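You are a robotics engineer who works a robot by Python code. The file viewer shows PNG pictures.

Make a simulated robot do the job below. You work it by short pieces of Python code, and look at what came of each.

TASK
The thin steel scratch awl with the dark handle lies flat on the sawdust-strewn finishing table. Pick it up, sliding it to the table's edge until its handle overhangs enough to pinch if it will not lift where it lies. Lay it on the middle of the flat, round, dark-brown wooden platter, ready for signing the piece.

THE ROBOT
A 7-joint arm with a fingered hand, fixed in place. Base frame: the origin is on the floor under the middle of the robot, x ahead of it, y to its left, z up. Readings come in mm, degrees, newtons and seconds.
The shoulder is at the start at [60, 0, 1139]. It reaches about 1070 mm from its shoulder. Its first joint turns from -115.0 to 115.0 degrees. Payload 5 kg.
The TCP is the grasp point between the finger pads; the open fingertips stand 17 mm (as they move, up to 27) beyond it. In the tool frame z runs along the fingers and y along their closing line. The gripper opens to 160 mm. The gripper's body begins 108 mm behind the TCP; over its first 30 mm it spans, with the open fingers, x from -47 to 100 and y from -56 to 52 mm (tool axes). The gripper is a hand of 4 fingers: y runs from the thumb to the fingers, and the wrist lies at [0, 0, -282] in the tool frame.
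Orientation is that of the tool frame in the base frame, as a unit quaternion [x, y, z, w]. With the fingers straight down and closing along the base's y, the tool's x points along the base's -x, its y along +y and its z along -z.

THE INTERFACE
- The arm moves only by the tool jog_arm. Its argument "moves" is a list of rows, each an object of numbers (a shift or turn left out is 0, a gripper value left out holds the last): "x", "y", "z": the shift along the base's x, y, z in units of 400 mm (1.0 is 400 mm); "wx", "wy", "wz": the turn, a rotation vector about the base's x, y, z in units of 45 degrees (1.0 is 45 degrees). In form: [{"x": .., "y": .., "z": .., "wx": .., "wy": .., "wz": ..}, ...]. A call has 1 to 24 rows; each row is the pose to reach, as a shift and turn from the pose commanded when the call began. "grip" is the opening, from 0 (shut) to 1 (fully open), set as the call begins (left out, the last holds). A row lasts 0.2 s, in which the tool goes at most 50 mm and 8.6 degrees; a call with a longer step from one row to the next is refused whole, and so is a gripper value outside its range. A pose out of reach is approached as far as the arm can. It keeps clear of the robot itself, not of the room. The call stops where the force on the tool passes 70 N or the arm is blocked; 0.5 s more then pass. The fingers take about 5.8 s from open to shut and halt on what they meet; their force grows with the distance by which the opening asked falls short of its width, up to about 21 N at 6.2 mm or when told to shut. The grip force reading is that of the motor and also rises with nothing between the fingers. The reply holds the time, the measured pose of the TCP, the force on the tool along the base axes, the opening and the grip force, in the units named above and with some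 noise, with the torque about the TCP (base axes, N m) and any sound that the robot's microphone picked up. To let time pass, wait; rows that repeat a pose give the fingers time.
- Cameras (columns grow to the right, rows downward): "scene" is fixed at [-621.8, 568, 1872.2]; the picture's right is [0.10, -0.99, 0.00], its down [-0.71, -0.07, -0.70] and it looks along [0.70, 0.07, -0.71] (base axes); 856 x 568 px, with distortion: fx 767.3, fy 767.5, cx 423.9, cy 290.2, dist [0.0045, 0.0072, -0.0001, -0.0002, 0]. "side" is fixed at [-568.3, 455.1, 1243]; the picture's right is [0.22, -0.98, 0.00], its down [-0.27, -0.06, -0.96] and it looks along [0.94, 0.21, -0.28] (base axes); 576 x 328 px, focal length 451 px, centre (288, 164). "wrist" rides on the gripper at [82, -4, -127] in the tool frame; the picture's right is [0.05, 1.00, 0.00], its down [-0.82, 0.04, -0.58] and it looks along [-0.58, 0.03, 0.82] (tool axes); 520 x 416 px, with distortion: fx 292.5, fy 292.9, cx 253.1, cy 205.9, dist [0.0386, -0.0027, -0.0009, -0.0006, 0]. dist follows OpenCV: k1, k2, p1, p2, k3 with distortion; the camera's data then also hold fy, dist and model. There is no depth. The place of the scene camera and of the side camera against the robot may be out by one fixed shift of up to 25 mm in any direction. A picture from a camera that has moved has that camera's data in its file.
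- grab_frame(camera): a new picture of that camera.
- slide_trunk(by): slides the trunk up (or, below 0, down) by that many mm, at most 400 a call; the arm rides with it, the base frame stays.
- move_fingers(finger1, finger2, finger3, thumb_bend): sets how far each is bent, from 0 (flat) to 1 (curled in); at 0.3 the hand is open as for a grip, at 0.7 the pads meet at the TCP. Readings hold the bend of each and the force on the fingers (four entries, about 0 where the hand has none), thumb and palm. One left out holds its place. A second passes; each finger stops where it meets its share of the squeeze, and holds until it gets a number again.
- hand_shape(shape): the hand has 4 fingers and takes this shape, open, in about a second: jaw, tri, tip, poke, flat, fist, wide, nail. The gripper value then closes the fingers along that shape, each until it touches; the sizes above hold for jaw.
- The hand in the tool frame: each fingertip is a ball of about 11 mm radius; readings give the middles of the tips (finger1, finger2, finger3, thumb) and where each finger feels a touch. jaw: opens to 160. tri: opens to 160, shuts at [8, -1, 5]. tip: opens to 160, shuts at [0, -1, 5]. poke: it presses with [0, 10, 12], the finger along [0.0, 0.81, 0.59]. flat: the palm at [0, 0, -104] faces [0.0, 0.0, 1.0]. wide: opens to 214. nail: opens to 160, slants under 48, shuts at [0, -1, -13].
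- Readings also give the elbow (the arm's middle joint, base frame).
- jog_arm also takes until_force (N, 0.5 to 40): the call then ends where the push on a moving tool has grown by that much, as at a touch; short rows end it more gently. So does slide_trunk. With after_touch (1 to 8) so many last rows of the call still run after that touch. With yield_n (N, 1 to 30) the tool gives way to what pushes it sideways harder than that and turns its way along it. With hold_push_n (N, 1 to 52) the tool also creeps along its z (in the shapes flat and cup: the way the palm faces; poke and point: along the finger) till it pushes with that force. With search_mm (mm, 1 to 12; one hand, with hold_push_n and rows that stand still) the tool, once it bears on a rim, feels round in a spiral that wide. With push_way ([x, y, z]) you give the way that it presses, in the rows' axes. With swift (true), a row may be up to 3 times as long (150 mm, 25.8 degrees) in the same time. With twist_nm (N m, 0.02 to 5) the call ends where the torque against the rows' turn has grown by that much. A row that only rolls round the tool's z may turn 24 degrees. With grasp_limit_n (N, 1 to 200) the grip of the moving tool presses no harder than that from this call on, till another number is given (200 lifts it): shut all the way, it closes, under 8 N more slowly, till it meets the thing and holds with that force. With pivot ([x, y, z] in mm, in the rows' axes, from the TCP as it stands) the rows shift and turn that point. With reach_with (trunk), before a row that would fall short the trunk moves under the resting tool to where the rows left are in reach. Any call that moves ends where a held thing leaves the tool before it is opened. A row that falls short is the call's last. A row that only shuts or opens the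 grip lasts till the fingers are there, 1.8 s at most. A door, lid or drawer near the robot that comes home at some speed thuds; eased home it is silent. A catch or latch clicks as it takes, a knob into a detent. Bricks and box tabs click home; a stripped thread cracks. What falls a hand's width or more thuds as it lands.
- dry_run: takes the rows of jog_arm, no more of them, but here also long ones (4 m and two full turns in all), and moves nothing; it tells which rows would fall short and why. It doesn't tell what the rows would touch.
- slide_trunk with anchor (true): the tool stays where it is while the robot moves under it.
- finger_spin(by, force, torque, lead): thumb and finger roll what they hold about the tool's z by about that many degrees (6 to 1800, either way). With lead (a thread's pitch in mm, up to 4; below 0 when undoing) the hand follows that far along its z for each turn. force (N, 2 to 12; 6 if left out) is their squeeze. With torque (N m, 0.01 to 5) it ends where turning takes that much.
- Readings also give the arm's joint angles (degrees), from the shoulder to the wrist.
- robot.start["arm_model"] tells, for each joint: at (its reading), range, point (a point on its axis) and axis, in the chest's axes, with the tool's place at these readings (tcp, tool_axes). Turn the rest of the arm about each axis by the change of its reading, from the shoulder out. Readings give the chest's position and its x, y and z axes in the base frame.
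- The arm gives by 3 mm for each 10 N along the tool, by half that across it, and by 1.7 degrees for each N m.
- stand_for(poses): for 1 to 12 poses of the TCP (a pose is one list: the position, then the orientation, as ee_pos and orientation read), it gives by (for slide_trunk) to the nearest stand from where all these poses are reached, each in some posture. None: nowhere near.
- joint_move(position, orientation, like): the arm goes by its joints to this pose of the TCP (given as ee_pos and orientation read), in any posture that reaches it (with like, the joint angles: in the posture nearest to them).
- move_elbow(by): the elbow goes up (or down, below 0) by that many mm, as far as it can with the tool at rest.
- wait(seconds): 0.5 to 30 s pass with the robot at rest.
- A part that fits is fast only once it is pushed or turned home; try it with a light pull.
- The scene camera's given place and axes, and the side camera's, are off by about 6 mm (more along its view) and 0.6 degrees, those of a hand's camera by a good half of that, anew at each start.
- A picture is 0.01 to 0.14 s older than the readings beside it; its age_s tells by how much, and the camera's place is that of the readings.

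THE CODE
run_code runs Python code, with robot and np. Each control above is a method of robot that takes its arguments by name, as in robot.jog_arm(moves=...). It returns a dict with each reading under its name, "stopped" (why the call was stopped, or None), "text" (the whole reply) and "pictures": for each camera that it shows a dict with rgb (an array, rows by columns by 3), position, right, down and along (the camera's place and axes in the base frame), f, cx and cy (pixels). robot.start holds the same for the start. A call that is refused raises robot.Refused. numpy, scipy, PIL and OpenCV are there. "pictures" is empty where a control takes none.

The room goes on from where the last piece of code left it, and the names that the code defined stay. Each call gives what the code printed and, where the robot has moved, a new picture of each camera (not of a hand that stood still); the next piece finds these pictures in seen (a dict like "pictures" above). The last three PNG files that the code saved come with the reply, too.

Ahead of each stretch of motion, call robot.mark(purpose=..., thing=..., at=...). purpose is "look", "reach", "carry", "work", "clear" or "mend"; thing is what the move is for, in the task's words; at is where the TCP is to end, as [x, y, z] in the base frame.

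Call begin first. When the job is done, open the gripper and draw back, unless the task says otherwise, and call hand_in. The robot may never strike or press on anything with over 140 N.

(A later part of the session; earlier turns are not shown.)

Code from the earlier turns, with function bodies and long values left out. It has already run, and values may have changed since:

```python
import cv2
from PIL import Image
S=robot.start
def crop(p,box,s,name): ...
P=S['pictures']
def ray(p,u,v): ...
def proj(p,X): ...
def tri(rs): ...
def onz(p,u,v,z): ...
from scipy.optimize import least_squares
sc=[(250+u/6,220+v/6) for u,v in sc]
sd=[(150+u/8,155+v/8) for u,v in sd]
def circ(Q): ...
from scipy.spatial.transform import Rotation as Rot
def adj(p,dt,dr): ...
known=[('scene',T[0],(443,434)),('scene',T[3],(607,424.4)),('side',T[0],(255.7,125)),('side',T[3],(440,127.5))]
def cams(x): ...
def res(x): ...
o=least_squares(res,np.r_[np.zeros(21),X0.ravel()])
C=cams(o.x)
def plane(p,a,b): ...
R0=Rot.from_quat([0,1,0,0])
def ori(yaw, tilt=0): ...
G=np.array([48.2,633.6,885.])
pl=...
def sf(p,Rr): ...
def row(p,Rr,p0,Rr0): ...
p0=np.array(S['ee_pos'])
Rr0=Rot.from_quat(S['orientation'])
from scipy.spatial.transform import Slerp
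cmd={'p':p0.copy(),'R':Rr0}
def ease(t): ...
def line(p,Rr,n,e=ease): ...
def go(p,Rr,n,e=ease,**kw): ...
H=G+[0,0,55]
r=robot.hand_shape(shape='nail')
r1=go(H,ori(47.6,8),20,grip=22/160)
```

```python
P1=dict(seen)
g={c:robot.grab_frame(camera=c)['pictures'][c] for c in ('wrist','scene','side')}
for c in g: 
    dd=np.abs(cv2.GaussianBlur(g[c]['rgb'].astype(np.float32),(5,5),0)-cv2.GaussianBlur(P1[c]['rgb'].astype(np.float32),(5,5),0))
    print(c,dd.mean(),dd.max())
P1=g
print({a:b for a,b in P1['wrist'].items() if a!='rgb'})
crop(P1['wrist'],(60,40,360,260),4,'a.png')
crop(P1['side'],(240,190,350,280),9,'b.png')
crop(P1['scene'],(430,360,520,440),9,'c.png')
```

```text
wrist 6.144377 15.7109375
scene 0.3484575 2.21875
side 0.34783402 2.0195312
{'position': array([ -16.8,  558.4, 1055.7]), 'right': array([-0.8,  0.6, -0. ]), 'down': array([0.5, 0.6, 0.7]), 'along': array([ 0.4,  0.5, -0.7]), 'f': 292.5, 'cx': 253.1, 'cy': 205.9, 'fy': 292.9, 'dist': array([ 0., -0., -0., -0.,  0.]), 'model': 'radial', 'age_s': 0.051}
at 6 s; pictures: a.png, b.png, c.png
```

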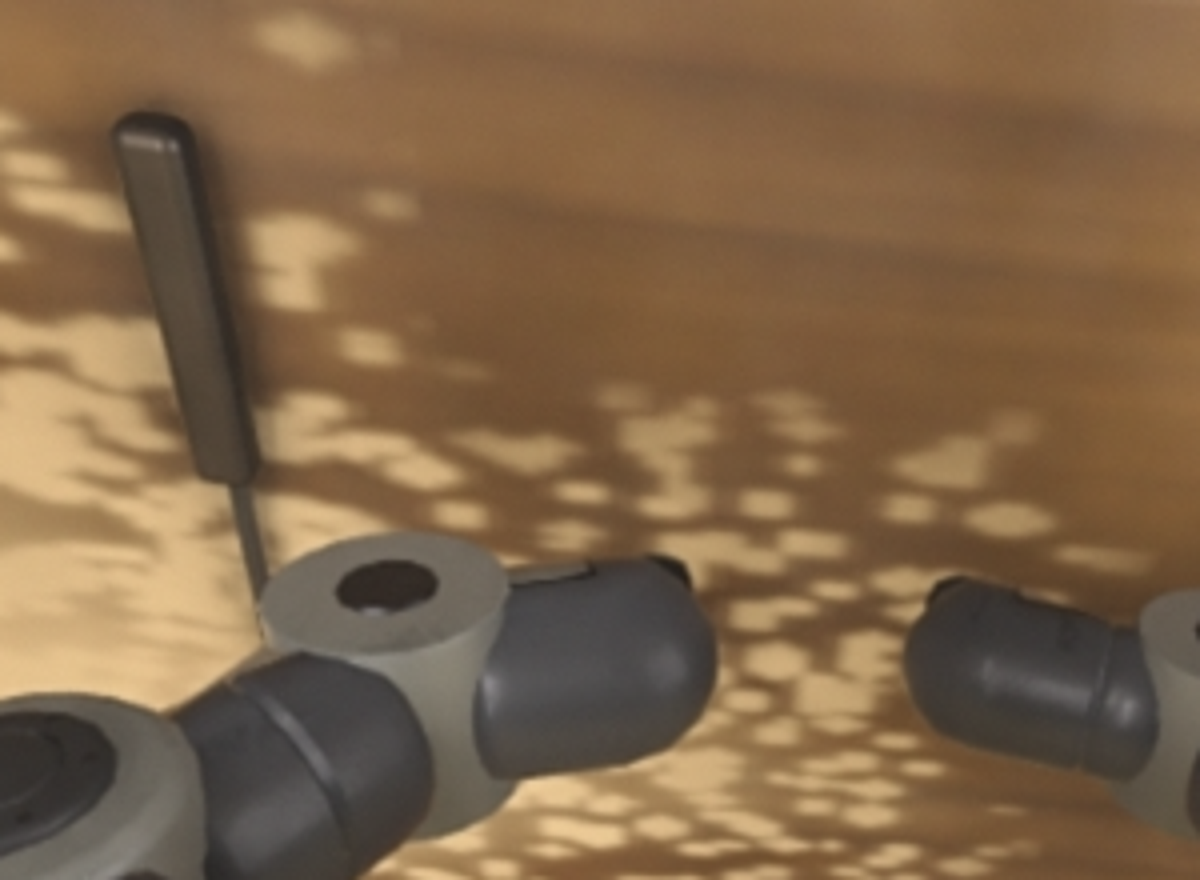

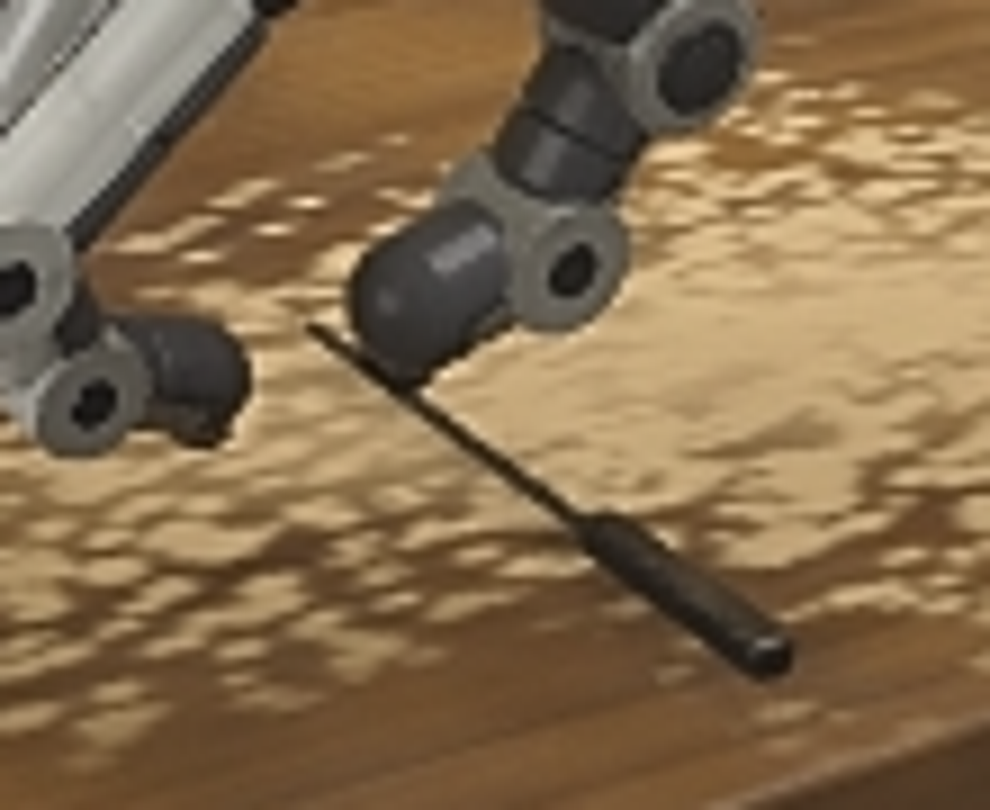

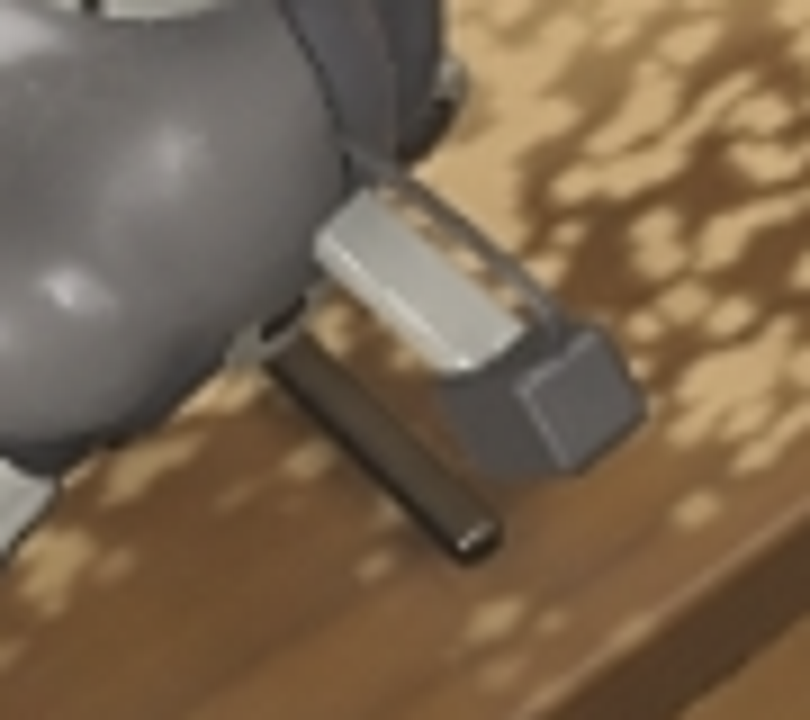

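```python
def toolR(r): return Rot.from_quat(r['orientation']).as_matrix()
def camR(p): return np.stack([p['right'],p['down'],p['along']],1)
Rc0=camR(P['wrist'])
def wadj(p,x):
    M=camR(p)@Rc0.T
    return adj(p,M@x[15:18],M@x[18:21])
def ortho(p,z,x0=-60,y0=450,n=400,st=1.):
    gx,gy=np.meshgrid(x0+st*np.arange(n),y0+st*np.arange(n))
    uv=proj(p,np.c_[gx.ravel(),gy.ravel(),np.full(n*n,z)]).reshape(n,n,2).astype(np.float32)-0.5
    return cv2.remap(p['rgb'],uv[...,0],uv[...,1],cv2.INTER_CUBIC)
x=o.x
V={'scene':C['scene'],'side':C['side'],'w0':wadj(P['wrist'],x),'w1':wadj(P1['wrist'],x)}
O={k:ortho(v,884.5) for k,v in V.items()}
Image.fromarray(np.vstack([np.hstack([O['scene'],O['side']]),np.hstack([O['w0'],O['w1']])])).resize((1200,1200)).save('a.png')
Gy={k:cv2.GaussianBlur(cv2.cvtColor(v,cv2.COLOR_RGB2GRAY).astype(np.float32),(0,0),1.0) for k,v in O.items()}
matches=[]
h=14;sr=12
for j in range(30,370,16):
  for i in range(30,370,16):
    t=Gy['w0'][j-h:j+h+1,i-h:i+h+1]
    gxx=cv2.Sobel(t,cv2.CV_32F,1,0).ravel();gyy=cv2.Sobel(t,cv2.CV_32F,0,1).ravel()
    ev=np.linalg.eigvalsh(np.cov(gxx,gyy))
    X=np.array([-60+i,450+j,884.5])
    if ev[0]<150 or (X[0]+X[1])*.7071<445: continue
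    m={'w0':proj(V['w0'],X)[0]}
    for k in('w1','scene','side'):
        cc=cv2.matchTemplate(Gy[k][j-h-sr:j+h+sr+1,i-h-sr:i+h+sr+1],t,cv2.TM_CCOEFF_NORMED)
        b,a=np.unravel_index(cc.argmax(),cc.shape)
        if cc.max()>(0.85 if k=='side' else .92) and 0<a<2*sr and 0<b<2*sr:
            da=.5*(cc[b,a-1]-cc[b,a+1])/(cc[b,a-1]-2*cc[b,a]+cc[b,a+1]);db=.5*(cc[b-1,a]-cc[b+1,a])/(cc[b-1,a]-2*cc[b,a]+cc[b+1,a])
            m[k]=proj(V[k],X+[a+da-sr,b+db-sr,0])[0]
            if k=='w1':print(X[:2],np.array([a+da-sr,b+db-sr]))
    if len(m)>1:matches.append((X,m))
print(len(matches),{k:sum(k in m for _,m in matches) for k in V})
```

```text
[114. 528.] [ 0.2 -0.2]
[130. 528.] [-0.   0.1]
[130. 544.] [ 0.  -0.3]
[146. 544.] [ 0.2 -0.5]
[162. 544.] [ 0.1 -0.7]
[146. 560.] [ 0.4 -0.9]
[162. 560.] [ 0.1 -0.9]
[178. 560.] [-0.1 -1. ]
[194. 560.] [-0.4 -1. ]
[210. 560.] [-0.6 -0.7]
[ 82. 576.] [ 0.7 -0.5]
[162. 576.] [ 0.1 -1.3]
[178. 576.] [-0.1 -1.1]
[ 82. 592.] [ 1.3 -1.1]
[ 98. 592.] [ 0.8 -1.1]
[ 82. 608.] [ 0.9 -1.3]
[ 98. 608.] [ 0.6 -1.4]
[ 82. 624.] [ 0.9 -1.4]
[ 18. 656.] [ 3.2 -2. ]
[ 34. 656.] [ 1.4 -1.7]
[ 18. 672.] [ 2.9 -2.3]
[ 34. 672.] [ 1.5 -2.3]
[210. 688.] [-0.3 -2.4]
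[226. 688.] [-0.5 -1.8]
[242. 688.] [-1.2 -1.6]
[146. 704.] [ 0.8 -2.9]
[162. 704.] [ 0.6 -3. ]
[178. 704.] [ 0.2 -2.6]
[194. 704.] [ 0.1 -2.6]
[210. 704.] [-0.2 -2.6]
[226. 704.] [-0.3 -2.9]
[242. 704.] [-0.3 -2.8]
[258. 704.] [-1.  -2.5]
[ 98. 720.] [ 1.4 -2.5]
[146. 720.] [ 0.8 -2.9]
[162. 720.] [ 0.6 -3.1]
[178. 720.] [ 0.3 -2.7]
[194. 720.] [ 0.1 -2.7]
[210. 720.] [-0.1 -2.9]
[226. 720.] [-0.2 -3.1]
[242. 720.] [-0.3 -3. ]
[258. 720.] [-0.5 -3. ]
[274. 720.] [-0.9 -2.9]
[ 82. 736.] [ 1.8 -2.9]
[ 98. 736.] [ 1.2 -2.8]
[114. 736.] [ 1.  -2.9]
[130. 736.] [ 1.2 -2.7]
[146. 736.] [ 0.7 -2.9]
[162. 736.] [ 0.5 -3.4]
[178. 736.] [ 0.3 -2.9]
[226. 736.] [-0.3 -3.4]
[242. 736.] [-0.4 -3.4]
[ 82. 752.] [ 1.4 -2.9]
[ 98. 752.] [ 1.1 -3. ]
[114. 752.] [ 1. -3.]
232 {'scene': 134, 'side': 232, 'w0': 232, 'w1': 55}
at 6 s; pictures: a.png
```

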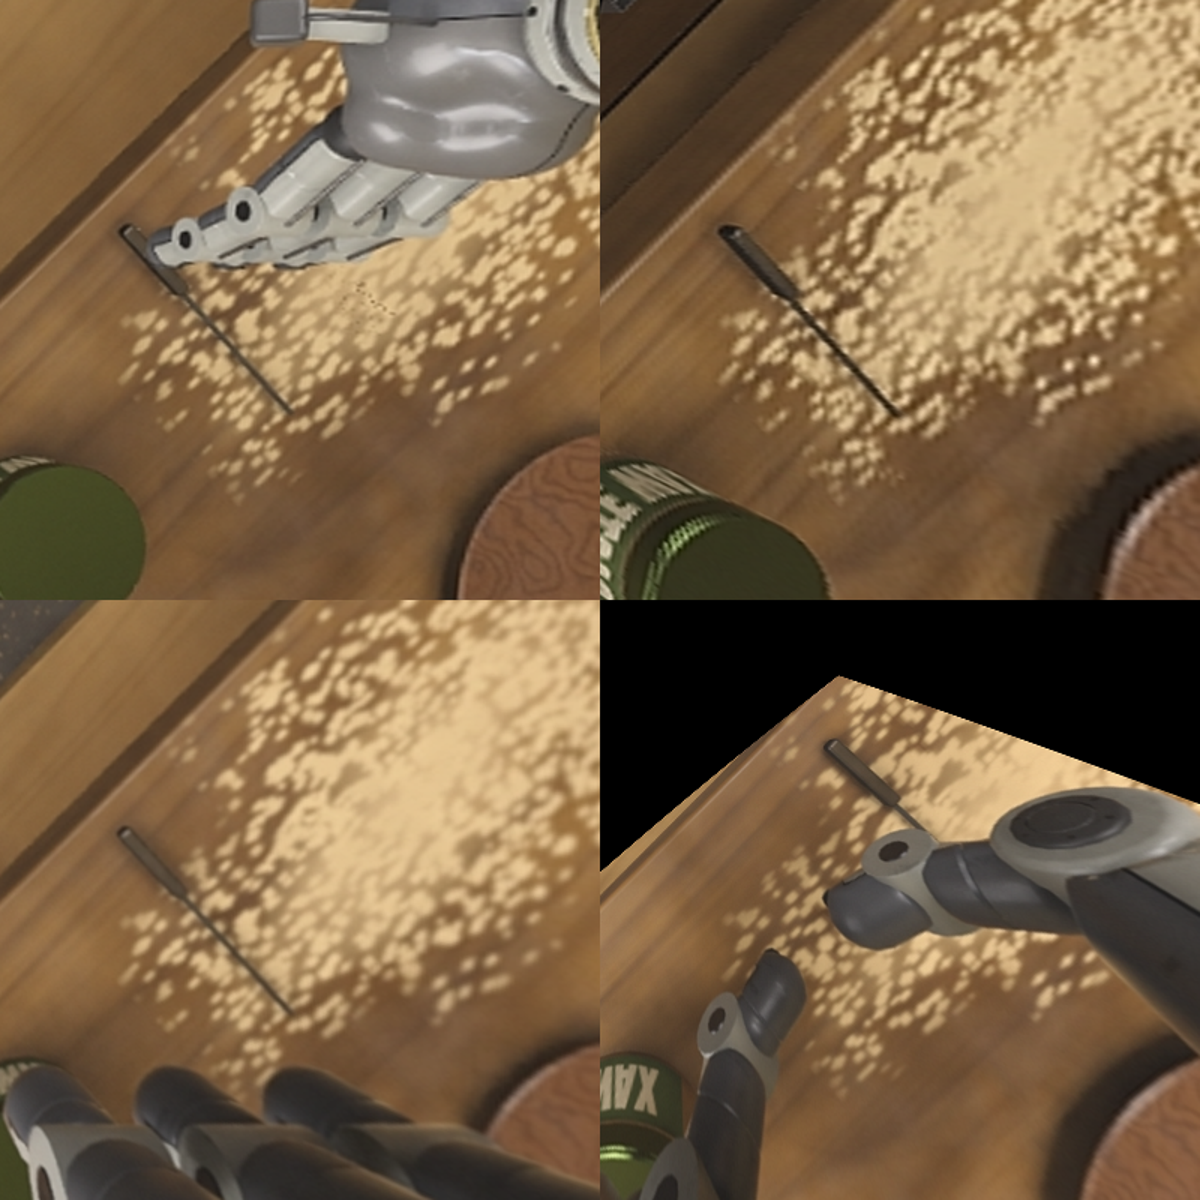

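```python
T1=np.array(r1['ee_pos'])+np.array(r1['fingertips'])@toolR(r1).T
print(proj(P1['wrist'],T1[[1,3]]),proj(V['w1'],T1[[1,3]]),proj(V['side'],T1[[1,3]]))
known2=known+[('w1',T1[1],(60+988/4,40+661/4)),('w1',T1[3],(60+620/4,40+657/4)),('side',T1[1],(240+198/9,190+373/9)),('side',T1[3],(240+411/9,190+302/9))]
def views(x):
    c=cams(x);return {'scene':c['scene'],'side':c['side'],'w0':wadj(P['wrist'],x),'w1':adj(wadj(P1['wrist'],x),x[22:25],x[25:28])}
def onzv(p,uv,z):
    K=np.array([[p['f'],0,p['cx']],[0,p.get('fy',p['f']),p['cy']],[0,0,1.]])
    xy=cv2.undistortPoints(np.array(uv,float).reshape(-1,1,2),K,np.array(p.get('dist',np.zeros(5)),float))[:,0]
    d=np.c_[xy,np.ones(len(xy))]@camR(p).T
    return p['position']+d*((z-p['position'][2])/d[:,2:3])
MM={k:(np.array([m['w0'] for _,m in matches if k in m]),np.array([m[k] for _,m in matches if k in m])) for k in('w1','scene','side')}
def res2(x):
    Vv=views(x);r=[]
    for k,(a,b) in MM.items(): r+=list(((proj(Vv[k],onzv(Vv['w0'],a,x[21]))-b)/0.5).ravel())
    for c,Y,uv in known2: r+=list((proj(Vv[c],Y)[0]-uv)/1.5)
    r+=list(x[0:3]/14)+list(x[3:6]/5)+list(x[6:9]/.45)+list(x[9:12]/5)+list(x[12:15]/.45)+list(x[15:18]/2.5)+list(x[18:21]/.25)+list(x[22:25]/.4)+list(x[25:28]/.06)
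    return np.array(r)
o2=least_squares(res2,np.r_[o.x[:21],884.5,np.zeros(6)],loss='soft_l1')
x=o2.x;print(o2.cost,x);V=views(x);zt=x[21]
for c,Y,uv in known2: print(c,proj(V[c],Y)[0]-uv)
E=tri([ray(V['w1'],60+148/4,40+142/4),ray(V['side'],240+768/9,190+643/9),ray(V['scene'],430+476/9,360+536/9)]);print('end top',E)
zh=E[0][2]
e=onz(V['w1'],60+148/4,40+142/4,zh);nk=onz(V['w1'],60+221/4,40+482/4,zh);print(e,nk,np.degrees(np.arctan2(*(nk-e)[1::-1])),np.linalg.norm(nk-e))
tp=onz(V['side'],240+308/9,190+326/9,(zt+zh)/2);print(tp,np.degrees(np.arctan2(*(tp-e)[1::-1])),np.linalg.norm(tp-e))
for z in (900,905,910,915):
    print(z,circ([onz(V['scene'],u,v,z) for u,v in sc]),circ([onz(V['side'],u,v,z) for u,v in sd]))
```

```text
[[296.6 207.9]
 [203.3 205.7]] [[306.7 207.5]
 [212.7 205.1]] [[260.8 232.9]
 [286.3 224.9]]
48.6925764201812 [  7.7  13.4  -2.2  -1.5  -2.7   3.6   0.3  -0.   -0.7   2.6   5.2  -4.2
   0.   -0.    0.1   2.4  -4.9   0.   -0.2  -0.   -0.2 880.7  -0.4  -0.1
  -0.2  -0.    0.    0.1]
scene [ 1.8 -0.5]
scene [-0.6 -1.5]
side [1.8 1. ]
side [ 0.9 -1.4]
w1 [0.7 0.1]
w1 [-1.2 -1.3]
side [-0.8  0.7]
side [0.9 0.5]
end top (array([ 89.9, 553.7, 883.9]), [9.2, 4.9, 4.9])
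[ 96.4 546.2 883.9] [139.8 584.5 883.9] 41.49684995562696 57.8378923680082
[204.8 672.9 882.3] 49.470778067808624 166.69295547221503
900 (array([350.6, 847.1]), np.float64(114.7), np.float64(1.4)) (array([350.2, 847.6]), np.float64(115.5), np.float64(2.06))
905 (array([345.7, 845.7]), np.float64(114.1), np.float64(1.39)) (array([336.7, 842. ]), np.float64(113.7), np.float64(2.03))
910 (array([340.7, 844.3]), np.float64(113.5), np.float64(1.39)) (array([323.2, 836.5]), np.float64(112.0), np.float64(2.0))
915 (array([335.7, 842.9]), np.float64(112.9), np.float64(1.38)) (array([309.7, 830.9]), np.float64(110.3), np.float64(1.97))
at 6 s; pictures: none, as the robot has not moved
```

```python
print(onz(V['w1'],60+148/4,40+142/4,887),onz(V['side'],240+768/9,190+643/9,887),onz(V['scene'],430+476/9,360+536/9,887))
import time
time.sleep(1)
P2={}
for c in ('wrist','scene','side'):
    rr=robot.grab_frame(camera=c);P2[c]=rr['pictures'][c];print(rr['text'][:80],P2[c]['age_s'])
def withimg(v,p): q=dict(v);q['rgb']=p['rgb'];return q
A=[ortho(withimg(V[k],Q[c]),zt,40,490,400,.5) for Q in (P1,P2) for k,c in (('w1','wrist'),('scene','scene'),('side','side'))]
Image.fromarray(np.vstack([np.hstack(A[:3]),np.hstack(A[3:])])).save('a.png')
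```

```text
[ 94.5 546.4 887. ] [ 81.7 557.5 887. ] [ 82.6 556.4 887. ]
taken 0.051
taken 0.105
taken 0.11
at 6 s; pictures: a.png
```

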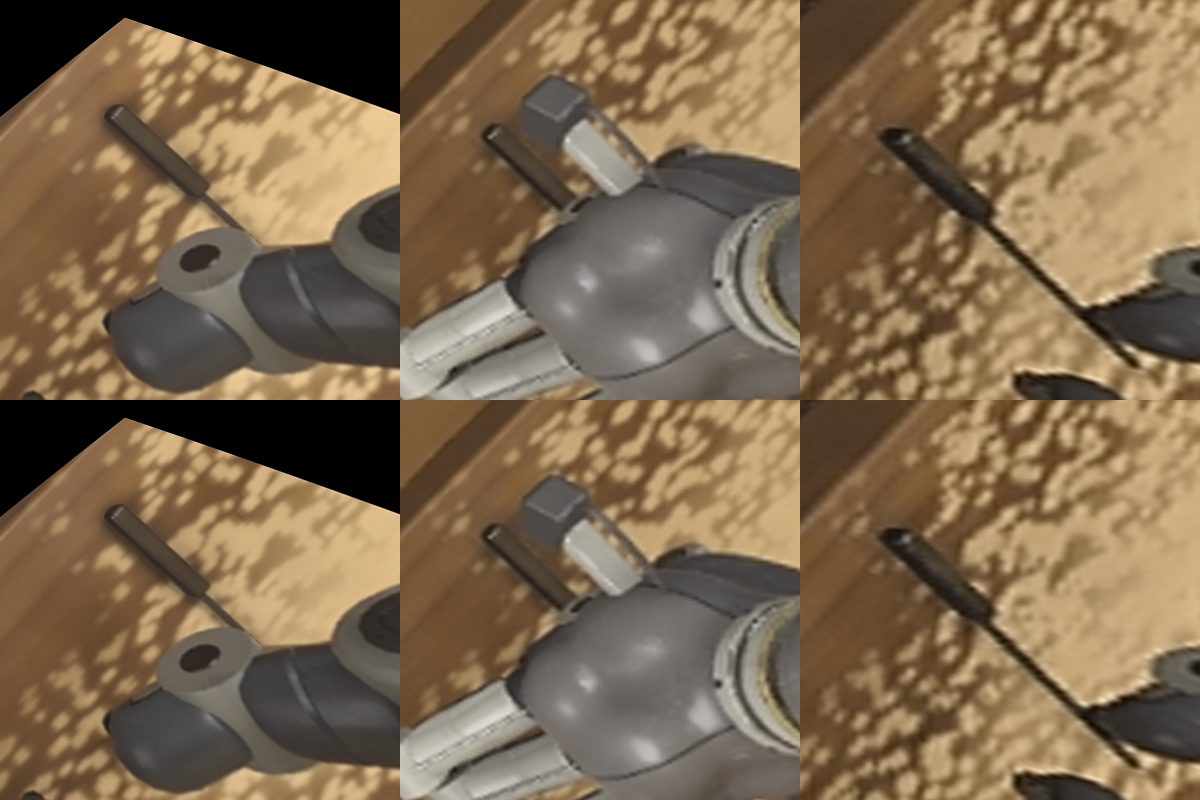

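```python
r2=robot.wait(seconds=1.0);print(r2['text'])
```

```text
clock: 6.6
ee_pos: [46.9, 634.0, 940.0]
orientation: [-0.4, 0.914, 0.026, 0.063]
force: [-0.5, 0.6, 0.5]
mean force: [-0.21, -0.41, 0.06]
wrist_torque: [0.0, 0.01, 0.03]
opening: 21.7
finger_force: 0.1
shape: nail
bend: [0.01, 0.7, 0.01, 0.55]
finger forces: [0.0, 0.1, 0.1, 0.0, 0.0, 0.0]
fingertips: [[30.4, 124.2, -14.3], [-0.4, 21.0, -11.9], [-30.0, 125.0, -15.6], [-0.3, -24.3, -13.4]]
joint angles: [-75.7, 40.2, 25.8, 89.0, -45.1, 60.7, -40.8]
elbow: [110.9, 272.4, 1412.9]
trunk travel left (down, up): [-748.0, 242.0]
chest position: [0.6, -0.6, 1139.5]
chest axes: [[1.0, 0.0, 0.0], [0.0, 1.0, -0.0003], [0.0, 0.0003, 1.0]]
at 7 s; pictures: scene, wrist, side
```

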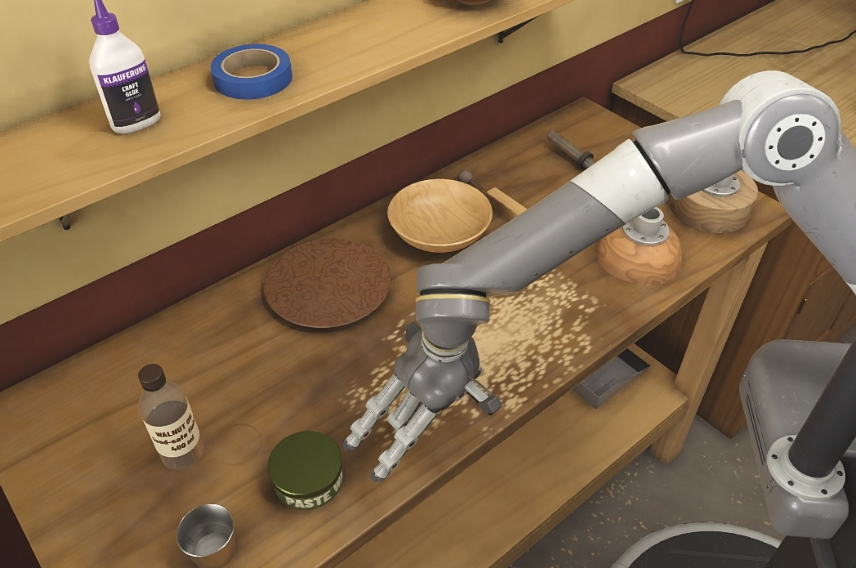

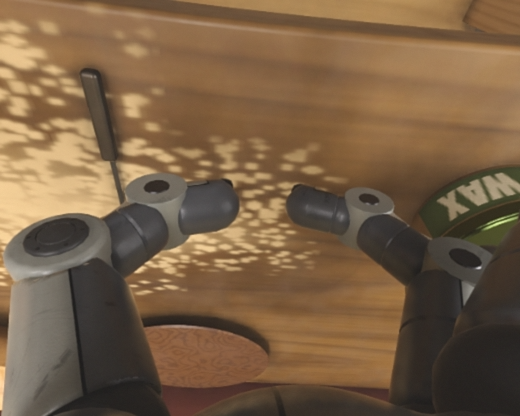

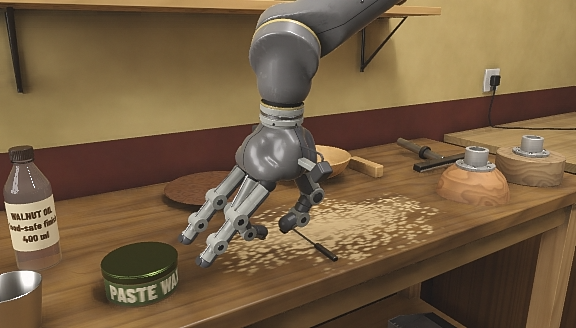

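```python
P2=dict(seen)
print([P2[c]['age_s'] for c in P2])
V['w2']=wadj(P2['wrist'],x)
A=[ortho(withimg(V[k],P2[c]),zt+6.5,80,520,600,.25) for k,c in (('w2','wrist'),('side','side'))]
Image.fromarray(np.hstack(A)).save('a.png')
crop(P2['wrist'],(60,55,160,215),6,'b.png')
```

```text
[0.11, 0.022, 0.048]
at 7 s; pictures: a.png, b.png
```

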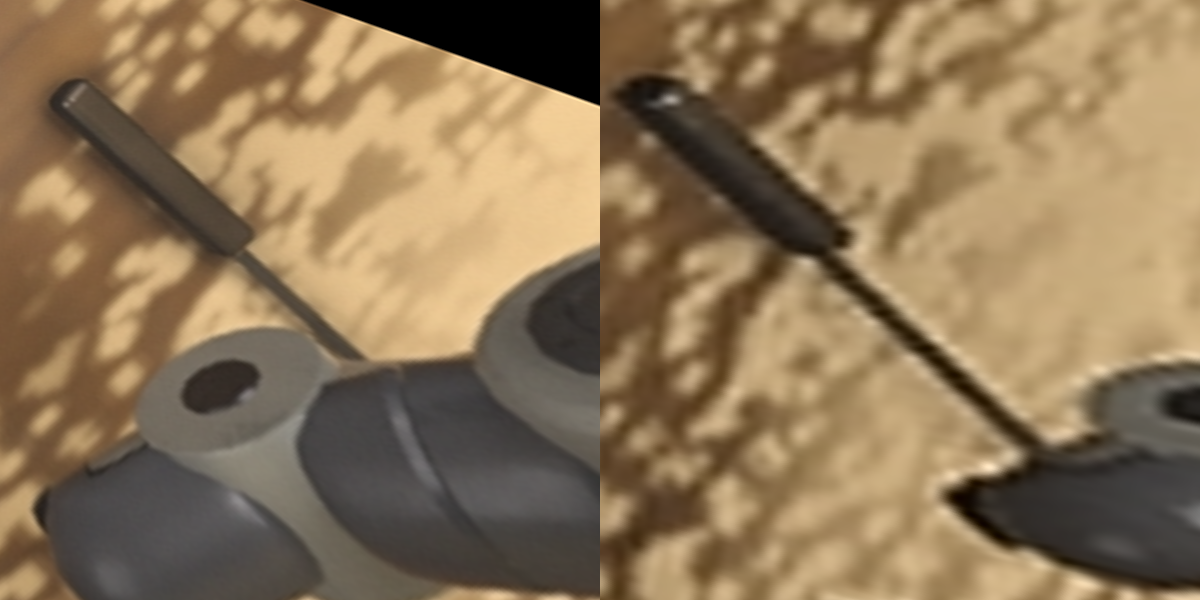

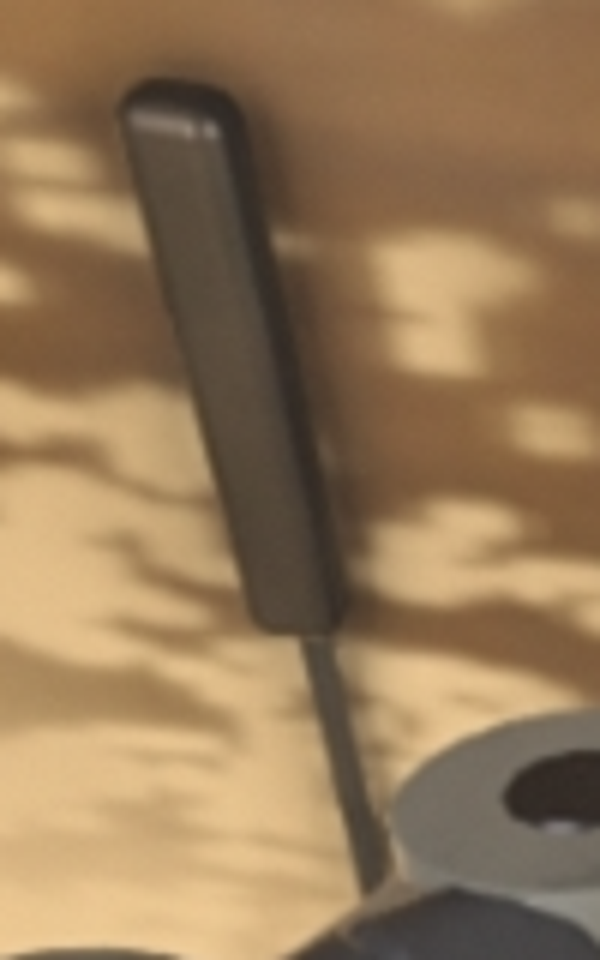

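```python
yaw=41.4;u=np.array([np.cos(np.radians(yaw)),np.sin(np.radians(yaw)),0]);v=np.array([-u[1],u[0],0])
G=np.array([97.4,544,zt])+41*u+1.6*v
def path(f,n,**kw):
    rows=[row(*f(i/n),cmd['p'],cmd['R']) for i in range(1,n+1)]
    r=robot.jog_arm(moves=rows,**kw)
    if r['stopped'] or 'hold_push_n' in kw: cmd['p']=np.array(r['ee_pos']);cmd['R']=Rot.from_quat(r['orientation'])
    else: cmd['p'],cmd['R']=f(1.)
    print(r['text']);return r
pa=cmd['p'].copy();pb=G+[0,0,17];sl=Slerp([0,1],Rot.concatenate([cmd['R'],ori(yaw,0)]))
def f(t):
    a=ease(min(1,t/0.8));b=ease(max(0,(t-.25)/.75))
    return np.r_[pa[:2]+(pb-pa)[:2]*a,pa[2]+(pb[2]-pa[2])*b],sl(min(1,a))
robot.mark(purpose='reach',thing='scratch awl',at=[float(q) for q in G+[0,0,3]])
r3=path(f,9)
print(G)
```

```text
clock: 8.7
ee_pos: [125.7, 572.7, 897.4]
orientation: [-0.354, 0.935, 0.0, 0.002]
force: [0.0, -1.0, 0.2]
wrist_torque: [0.01, 0.0, -0.02]
opening: 21.7
finger_force: 0.0
shape: nail
bend: [0.01, 0.7, 0.01, 0.55]
finger forces: [0.0, 0.2, 0.1, 0.1, 0.0, 0.0]
fingertips: [[30.4, 124.2, -14.3], [-0.2, 21.4, -11.6], [-30.0, 125.0, -15.6], [-0.3, -24.3, -13.4]]
joint angles: [-63.6, 40.2, 27.0, 96.7, -38.4, 56.9, -46.0]
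elbow: [168.3, 256.5, 1411.9]
joints allow a turn about the tool's z of: [250.0, -140.0]
trunk travel left (down, up): [-748.0, 242.0]
chest position: [0.6, -0.7, 1139.5]
chest axes: [[1.0, 0.0, 0.0], [0.0, 1.0, -0.0002], [0.0, 0.0002, 1.0]]
[127.1 572.3 880.7]
at 9 s; pictures: scene, wrist, side
```

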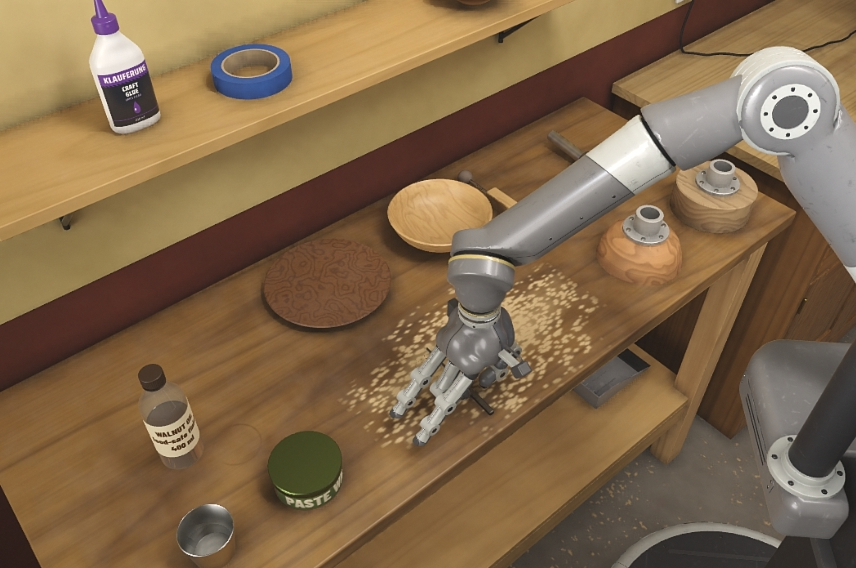

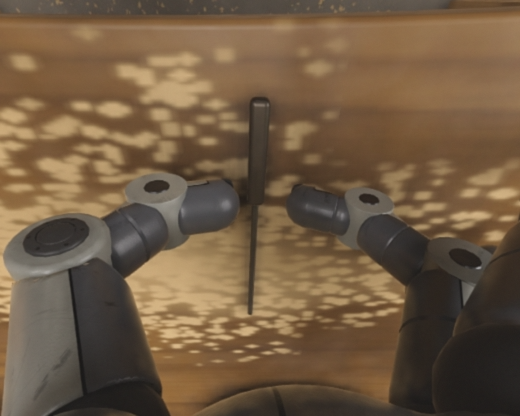

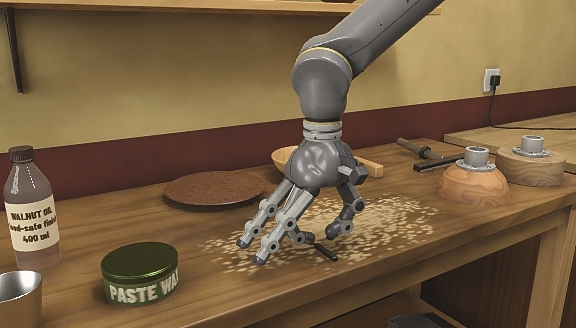

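```python
P3=dict(seen);V['w3']=wadj(P3['wrist'],x)
crop(P3['wrist'],(190,80,330,330),4,'a.png')
crop(P3['side'],(270,200,370,280),9,'b.png')
R3=toolR(r3);p3=np.array(r3['ee_pos'])
for nm,uv,z in [('end',(260,101.5),zt+6),('neck',(255.3,204.5),zt+6),('tip',(250,314),zt+2)]:
    X=onz(V['w3'],*uv,z);print(nm,X,(X-p3)@R3)
print(tri([ray(V['w3'],260,101.5),ray(V['w2'],60+175/6,55+123/6)]),tri([ray(V['w3'],255.3,204.5),ray(V['w2'],60+290/6,55+632/6)]))
```

```text
end [ 97.7 543.3 886.7] [40.5 -3.5 10.5]
neck [140.4 582.1 886.7] [-17.2  -2.7  10.8]
tip [222.  656.1 882.7] [-127.3   -1.2   15.2]
(array([ 97.7, 543.4, 887.9]), [0.3, 0.3]) (array([138.7, 580.4, 890.1]), [0.0, 0.0])
at 9 s; pictures: a.png, b.png
```

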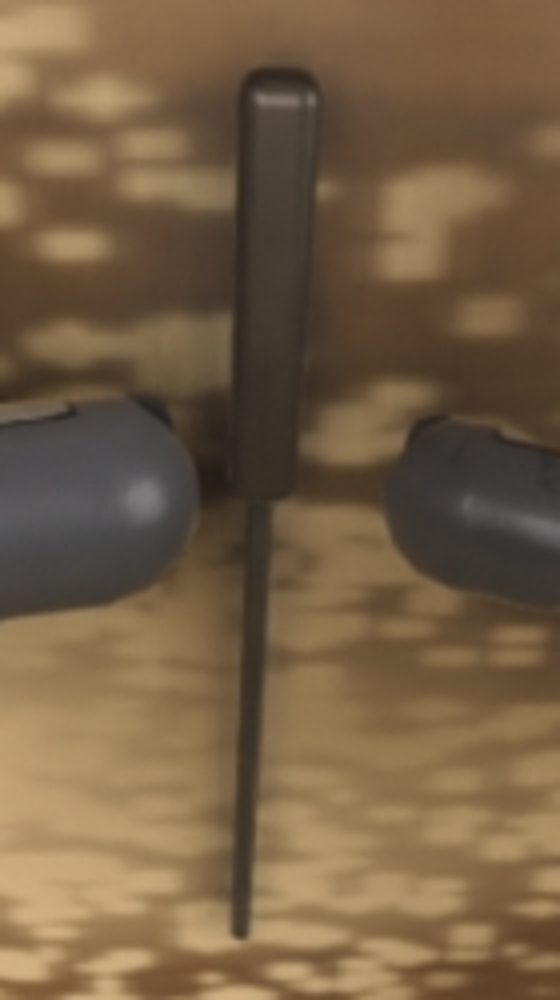

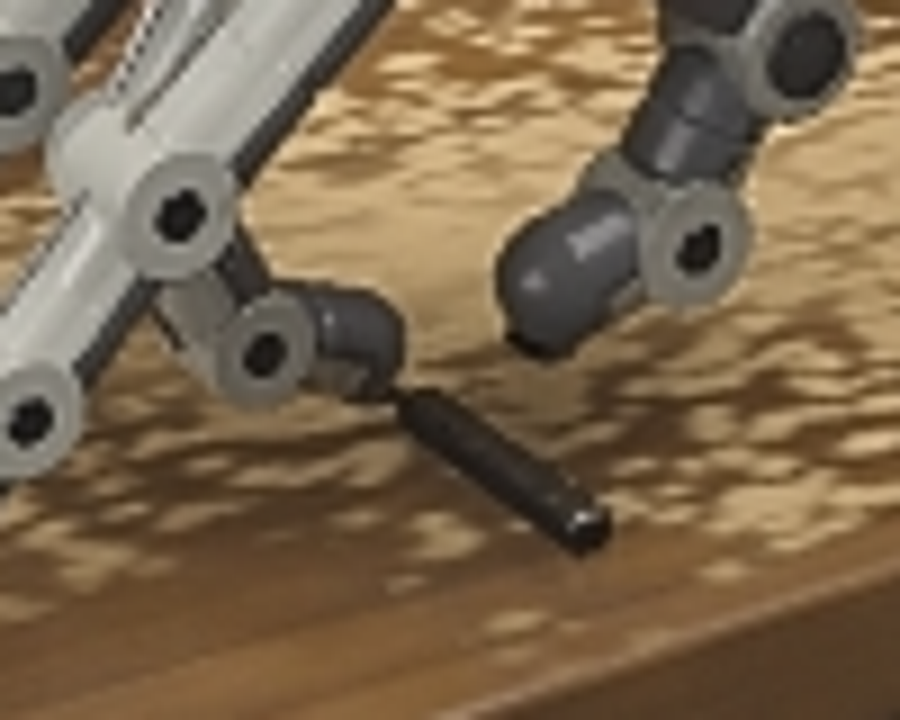

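```python
yaw=42.2
pb=cmd['p']-1.5*v;pb[2]=zt+5.5
robot.mark(purpose='reach',thing='scratch awl',at=[float(pb[0]),float(pb[1]),float(zt+1)])
r4=go(pb,ori(yaw,0),3,until_force=3)
r5=robot.jog_arm(moves=[{'z':0}]*4,hold_push_n=3);print(r5['text'])
r6=robot.jog_arm(moves=[{'z':0}]*6,grip=0,grasp_limit_n=5,hold_push_n=3);print(r6['text'])
```

```text
clock: 9.7
ee_pos: [126.4, 571.6, 886.8]
orientation: [-0.358, 0.934, -0.001, 0.003]
force: [0.7, 0.0, 0.1]
wrist_torque: [0.01, 0.03, 0.06]
opening: 21.7
finger_force: 0.1
shape: nail
bend: [0.01, 0.7, 0.01, 0.55]
finger forces: [0.0, 0.0, 0.1, 0.1, 0.1, 0.0]
fingertips: [[30.4, 124.2, -14.3], [-0.2, 21.4, -11.6], [-30.0, 125.0, -15.6], [-0.3, -24.3, -13.4]]
joint angles: [-63.6, 41.2, 26.7, 97.1, -38.7, 55.4, -45.6]
elbow: [170.0, 260.0, 1405.9]
joints allow a turn about the tool's z of: [250.0, -140.0]
trunk travel left (down, up): [-748.0, 242.0]
chest position: [0.7, -0.5, 1139.5]
chest axes: [[1.0, 0.0, 0.0], [0.0, 1.0, -0.0004], [0.0, 0.0004, 1.0]]
clock: 10.8
ee_pos: [126.0, 572.0, 881.5]
orientation: [-0.358, 0.934, -0.001, 0.003]
force: [0.5, 0.6, -0.3]
mean force: [0.26, 0.07, -0.01]
wrist_torque: [0.02, 0.0, -0.01]
opening: 21.7
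finger_force: 0.1
shape: nail
bend: [0.01, 0.7, 0.01, 0.55]
finger forces: [0.1, 0.1, 0.0, 0.1, 0.0, 0.1]
fingertips: [[30.4, 124.2, -14.3], [-0.2, 21.4, -11.6], [-30.0, 125.0, -15.6], [-0.3, -24.3, -13.4]]
joint angles: [-63.8, 41.5, 26.5, 97.0, -38.8, 55.1, -45.4]
elbow: [170.6, 261.9, 1405.4]
joints allow a turn about the tool's z of: [250.0, -140.0]
trunk travel left (down, up): [-748.0, 242.0]
chest position: [0.6, -0.7, 1139.5]
chest axes: [[1.0, 0.0, 0.0], [0.0, 1.0, -0.0003], [0.0, 0.0003, 1.0]]
clock: 13.7
ee_pos: [126.8, 574.2, 885.1]
orientation: [-0.359, 0.933, 0.008, -0.001]
force: [-2.2, 1.6, 6.0]
mean force: [-1.84, 1.48, 5.04]
wrist_torque: [0.45, 0.4, 0.0]
opening: 2.2
finger_force: 4.5
shape: nail
bend: [0.19, 0.74, 0.18, 0.86]
finger forces: [2.8, 3.6, 2.9, 0.0, 3.7, 0.1]
fingertips: [[29.6, 105.2, -1.5], [0.0, 9.8, -11.8], [-29.7, 104.9, -0.8], [0.0, -16.0, -14.2]]
touch: [[30.2, 104.4, 8.3], [0.3, 3.3, -2.9], [-29.8, 105.1, 8.0], [-0.1, -6.4, -3.1]]
joint angles: [-62.9, 41.1, 27.2, 97.5, -38.1, 54.1, -45.7]
elbow: [172.5, 260.0, 1410.7]
joints allow a turn about the tool's z of: [250.0, -140.0]
trunk travel left (down, up): [-748.0, 242.0]
chest position: [0.4, -0.9, 1139.5]
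chest axes: [[1.0, 0.0, 0.0002], [0.0, 1.0, -0.0001], [-0.0002, 0.0001, 1.0]]
at 14 s; pictures: scene, wrist, side
```

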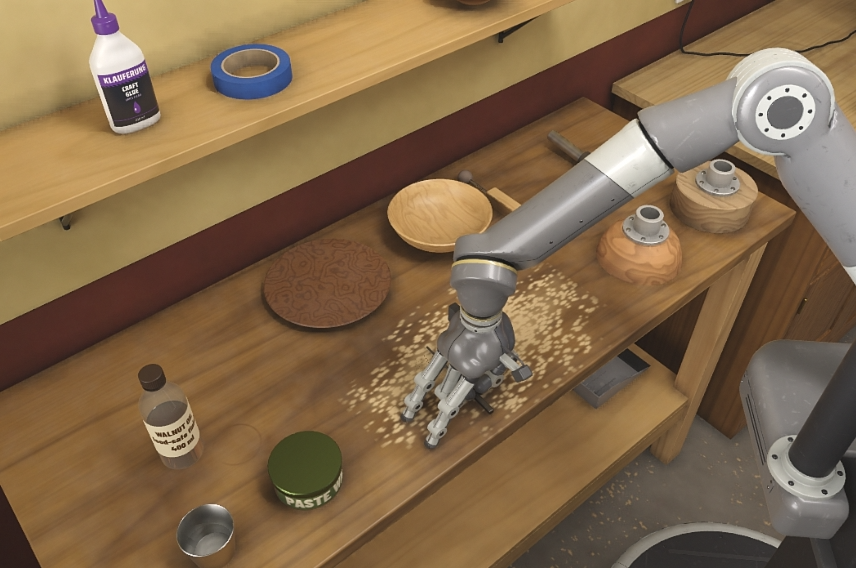

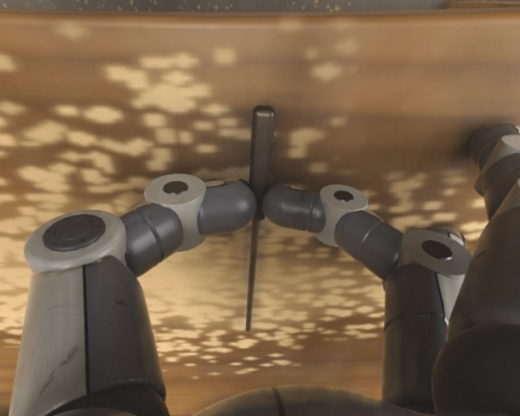

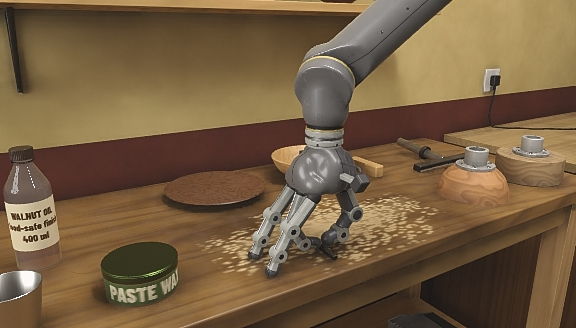

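```python
P4=dict(seen);V['w4']=wadj(P4['wrist'],x)
crop(P4['wrist'],(190,90,330,340),4,'a.png')
crop(P4['side'],(270,205,370,285),10,'b.png')
R6=toolR(r6);p6=np.array(r6['ee_pos'])
print(p6+np.array(r6['touch'])@R6.T)
print(P4['wrist']['position'],p6+R6@[82,-4,-127])
```

```text
[[ 34.4 631.5 878.3]
 [124.4 576.4 888.1]
 [ 78.4 672.3 878.9]
 [131.2 569.5 888.1]]
[  69.4  513.4 1013.1] [  69.6  514.5 1011.7]
at 14 s; pictures: a.png, b.png
```

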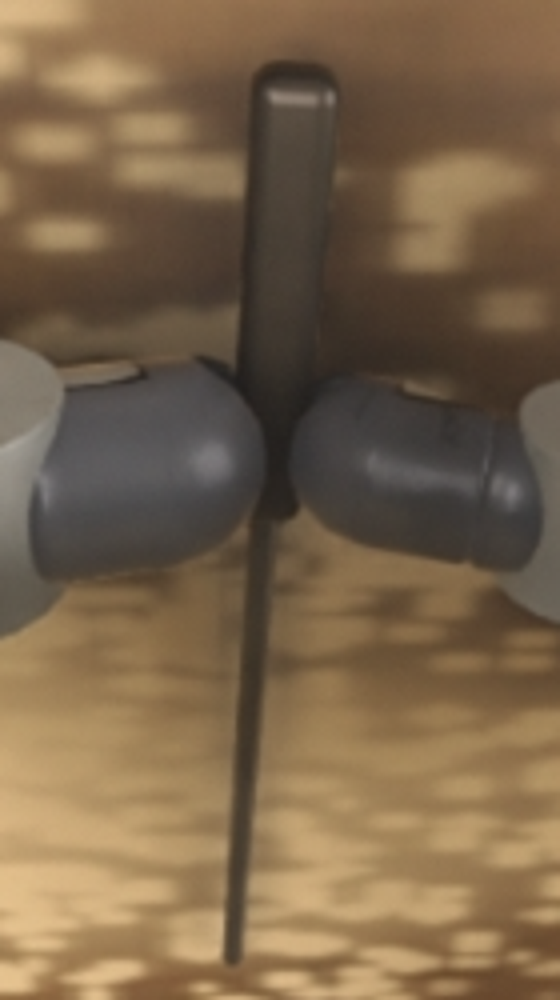

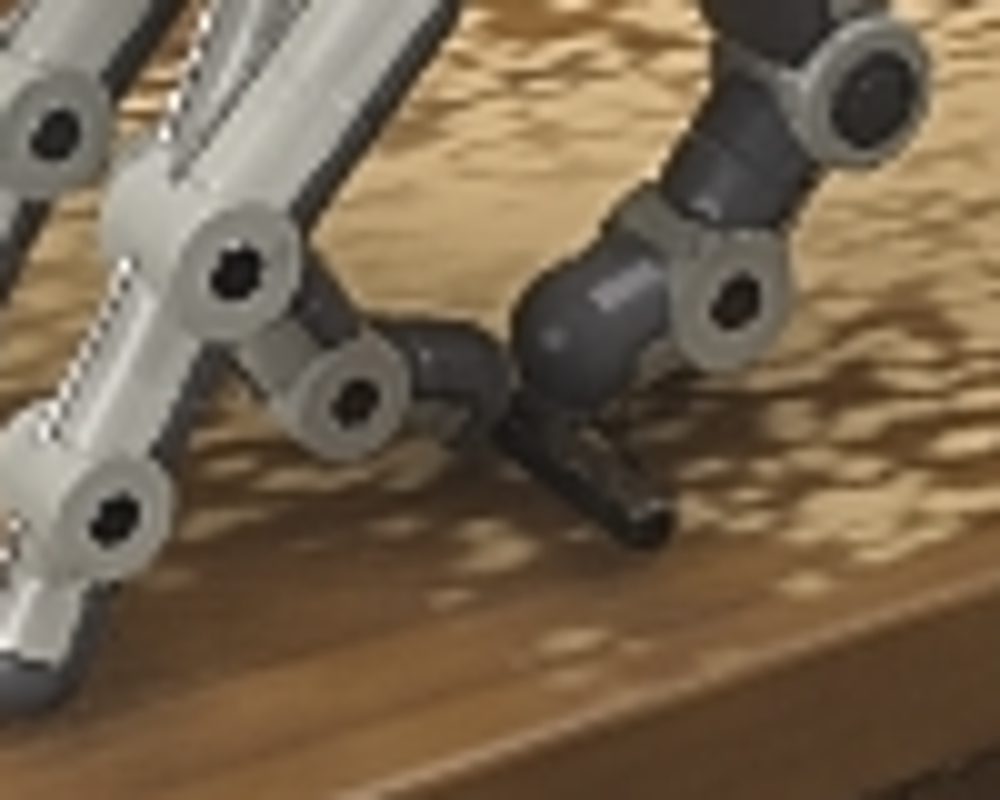

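```python
robot.mark(purpose='carry',thing='scratch awl',at=[126.,572.,917.])
r7=robot.jog_arm(moves=[{'z':8*i/400} for i in range(1,5)]);print(r7['text'])
```

```text
clock: 15.0
ee_pos: [127.6, 571.7, 915.4]
orientation: [-0.359, 0.934, 0.0, 0.003]
force: [-0.3, 0.2, -0.5]
wrist_torque: [-0.04, 0.04, 0.01]
opening: 2.2
finger_force: 4.9
shape: nail
bend: [0.22, 0.74, 0.22, 0.86]
finger forces: [0.0, 3.5, 0.0, 0.0, 3.7, 0.0]
fingertips: [[30.5, 101.4, 0.7], [0.0, 9.8, -11.8], [-29.7, 101.5, 0.9], [0.0, -16.0, -14.2]]
touch: [-, [-0.2, 3.4, -3.3], -, [-0.9, -6.6, -3.3]]
joint angles: [-62.8, 38.5, 27.7, 96.7, -38.2, 58.8, -47.8]
elbow: [167.1, 245.7, 1421.5]
joints allow a turn about the tool's z of: [250.0, -140.0]
trunk travel left (down, up): [-748.0, 242.0]
chest position: [0.7, -0.5, 1139.4]
chest axes: [[1.0, 0.0, -0.0001], [0.0, 1.0, -0.0004], [0.0001, 0.0004, 1.0]]
at 15 s; pictures: scene, wrist, side
```

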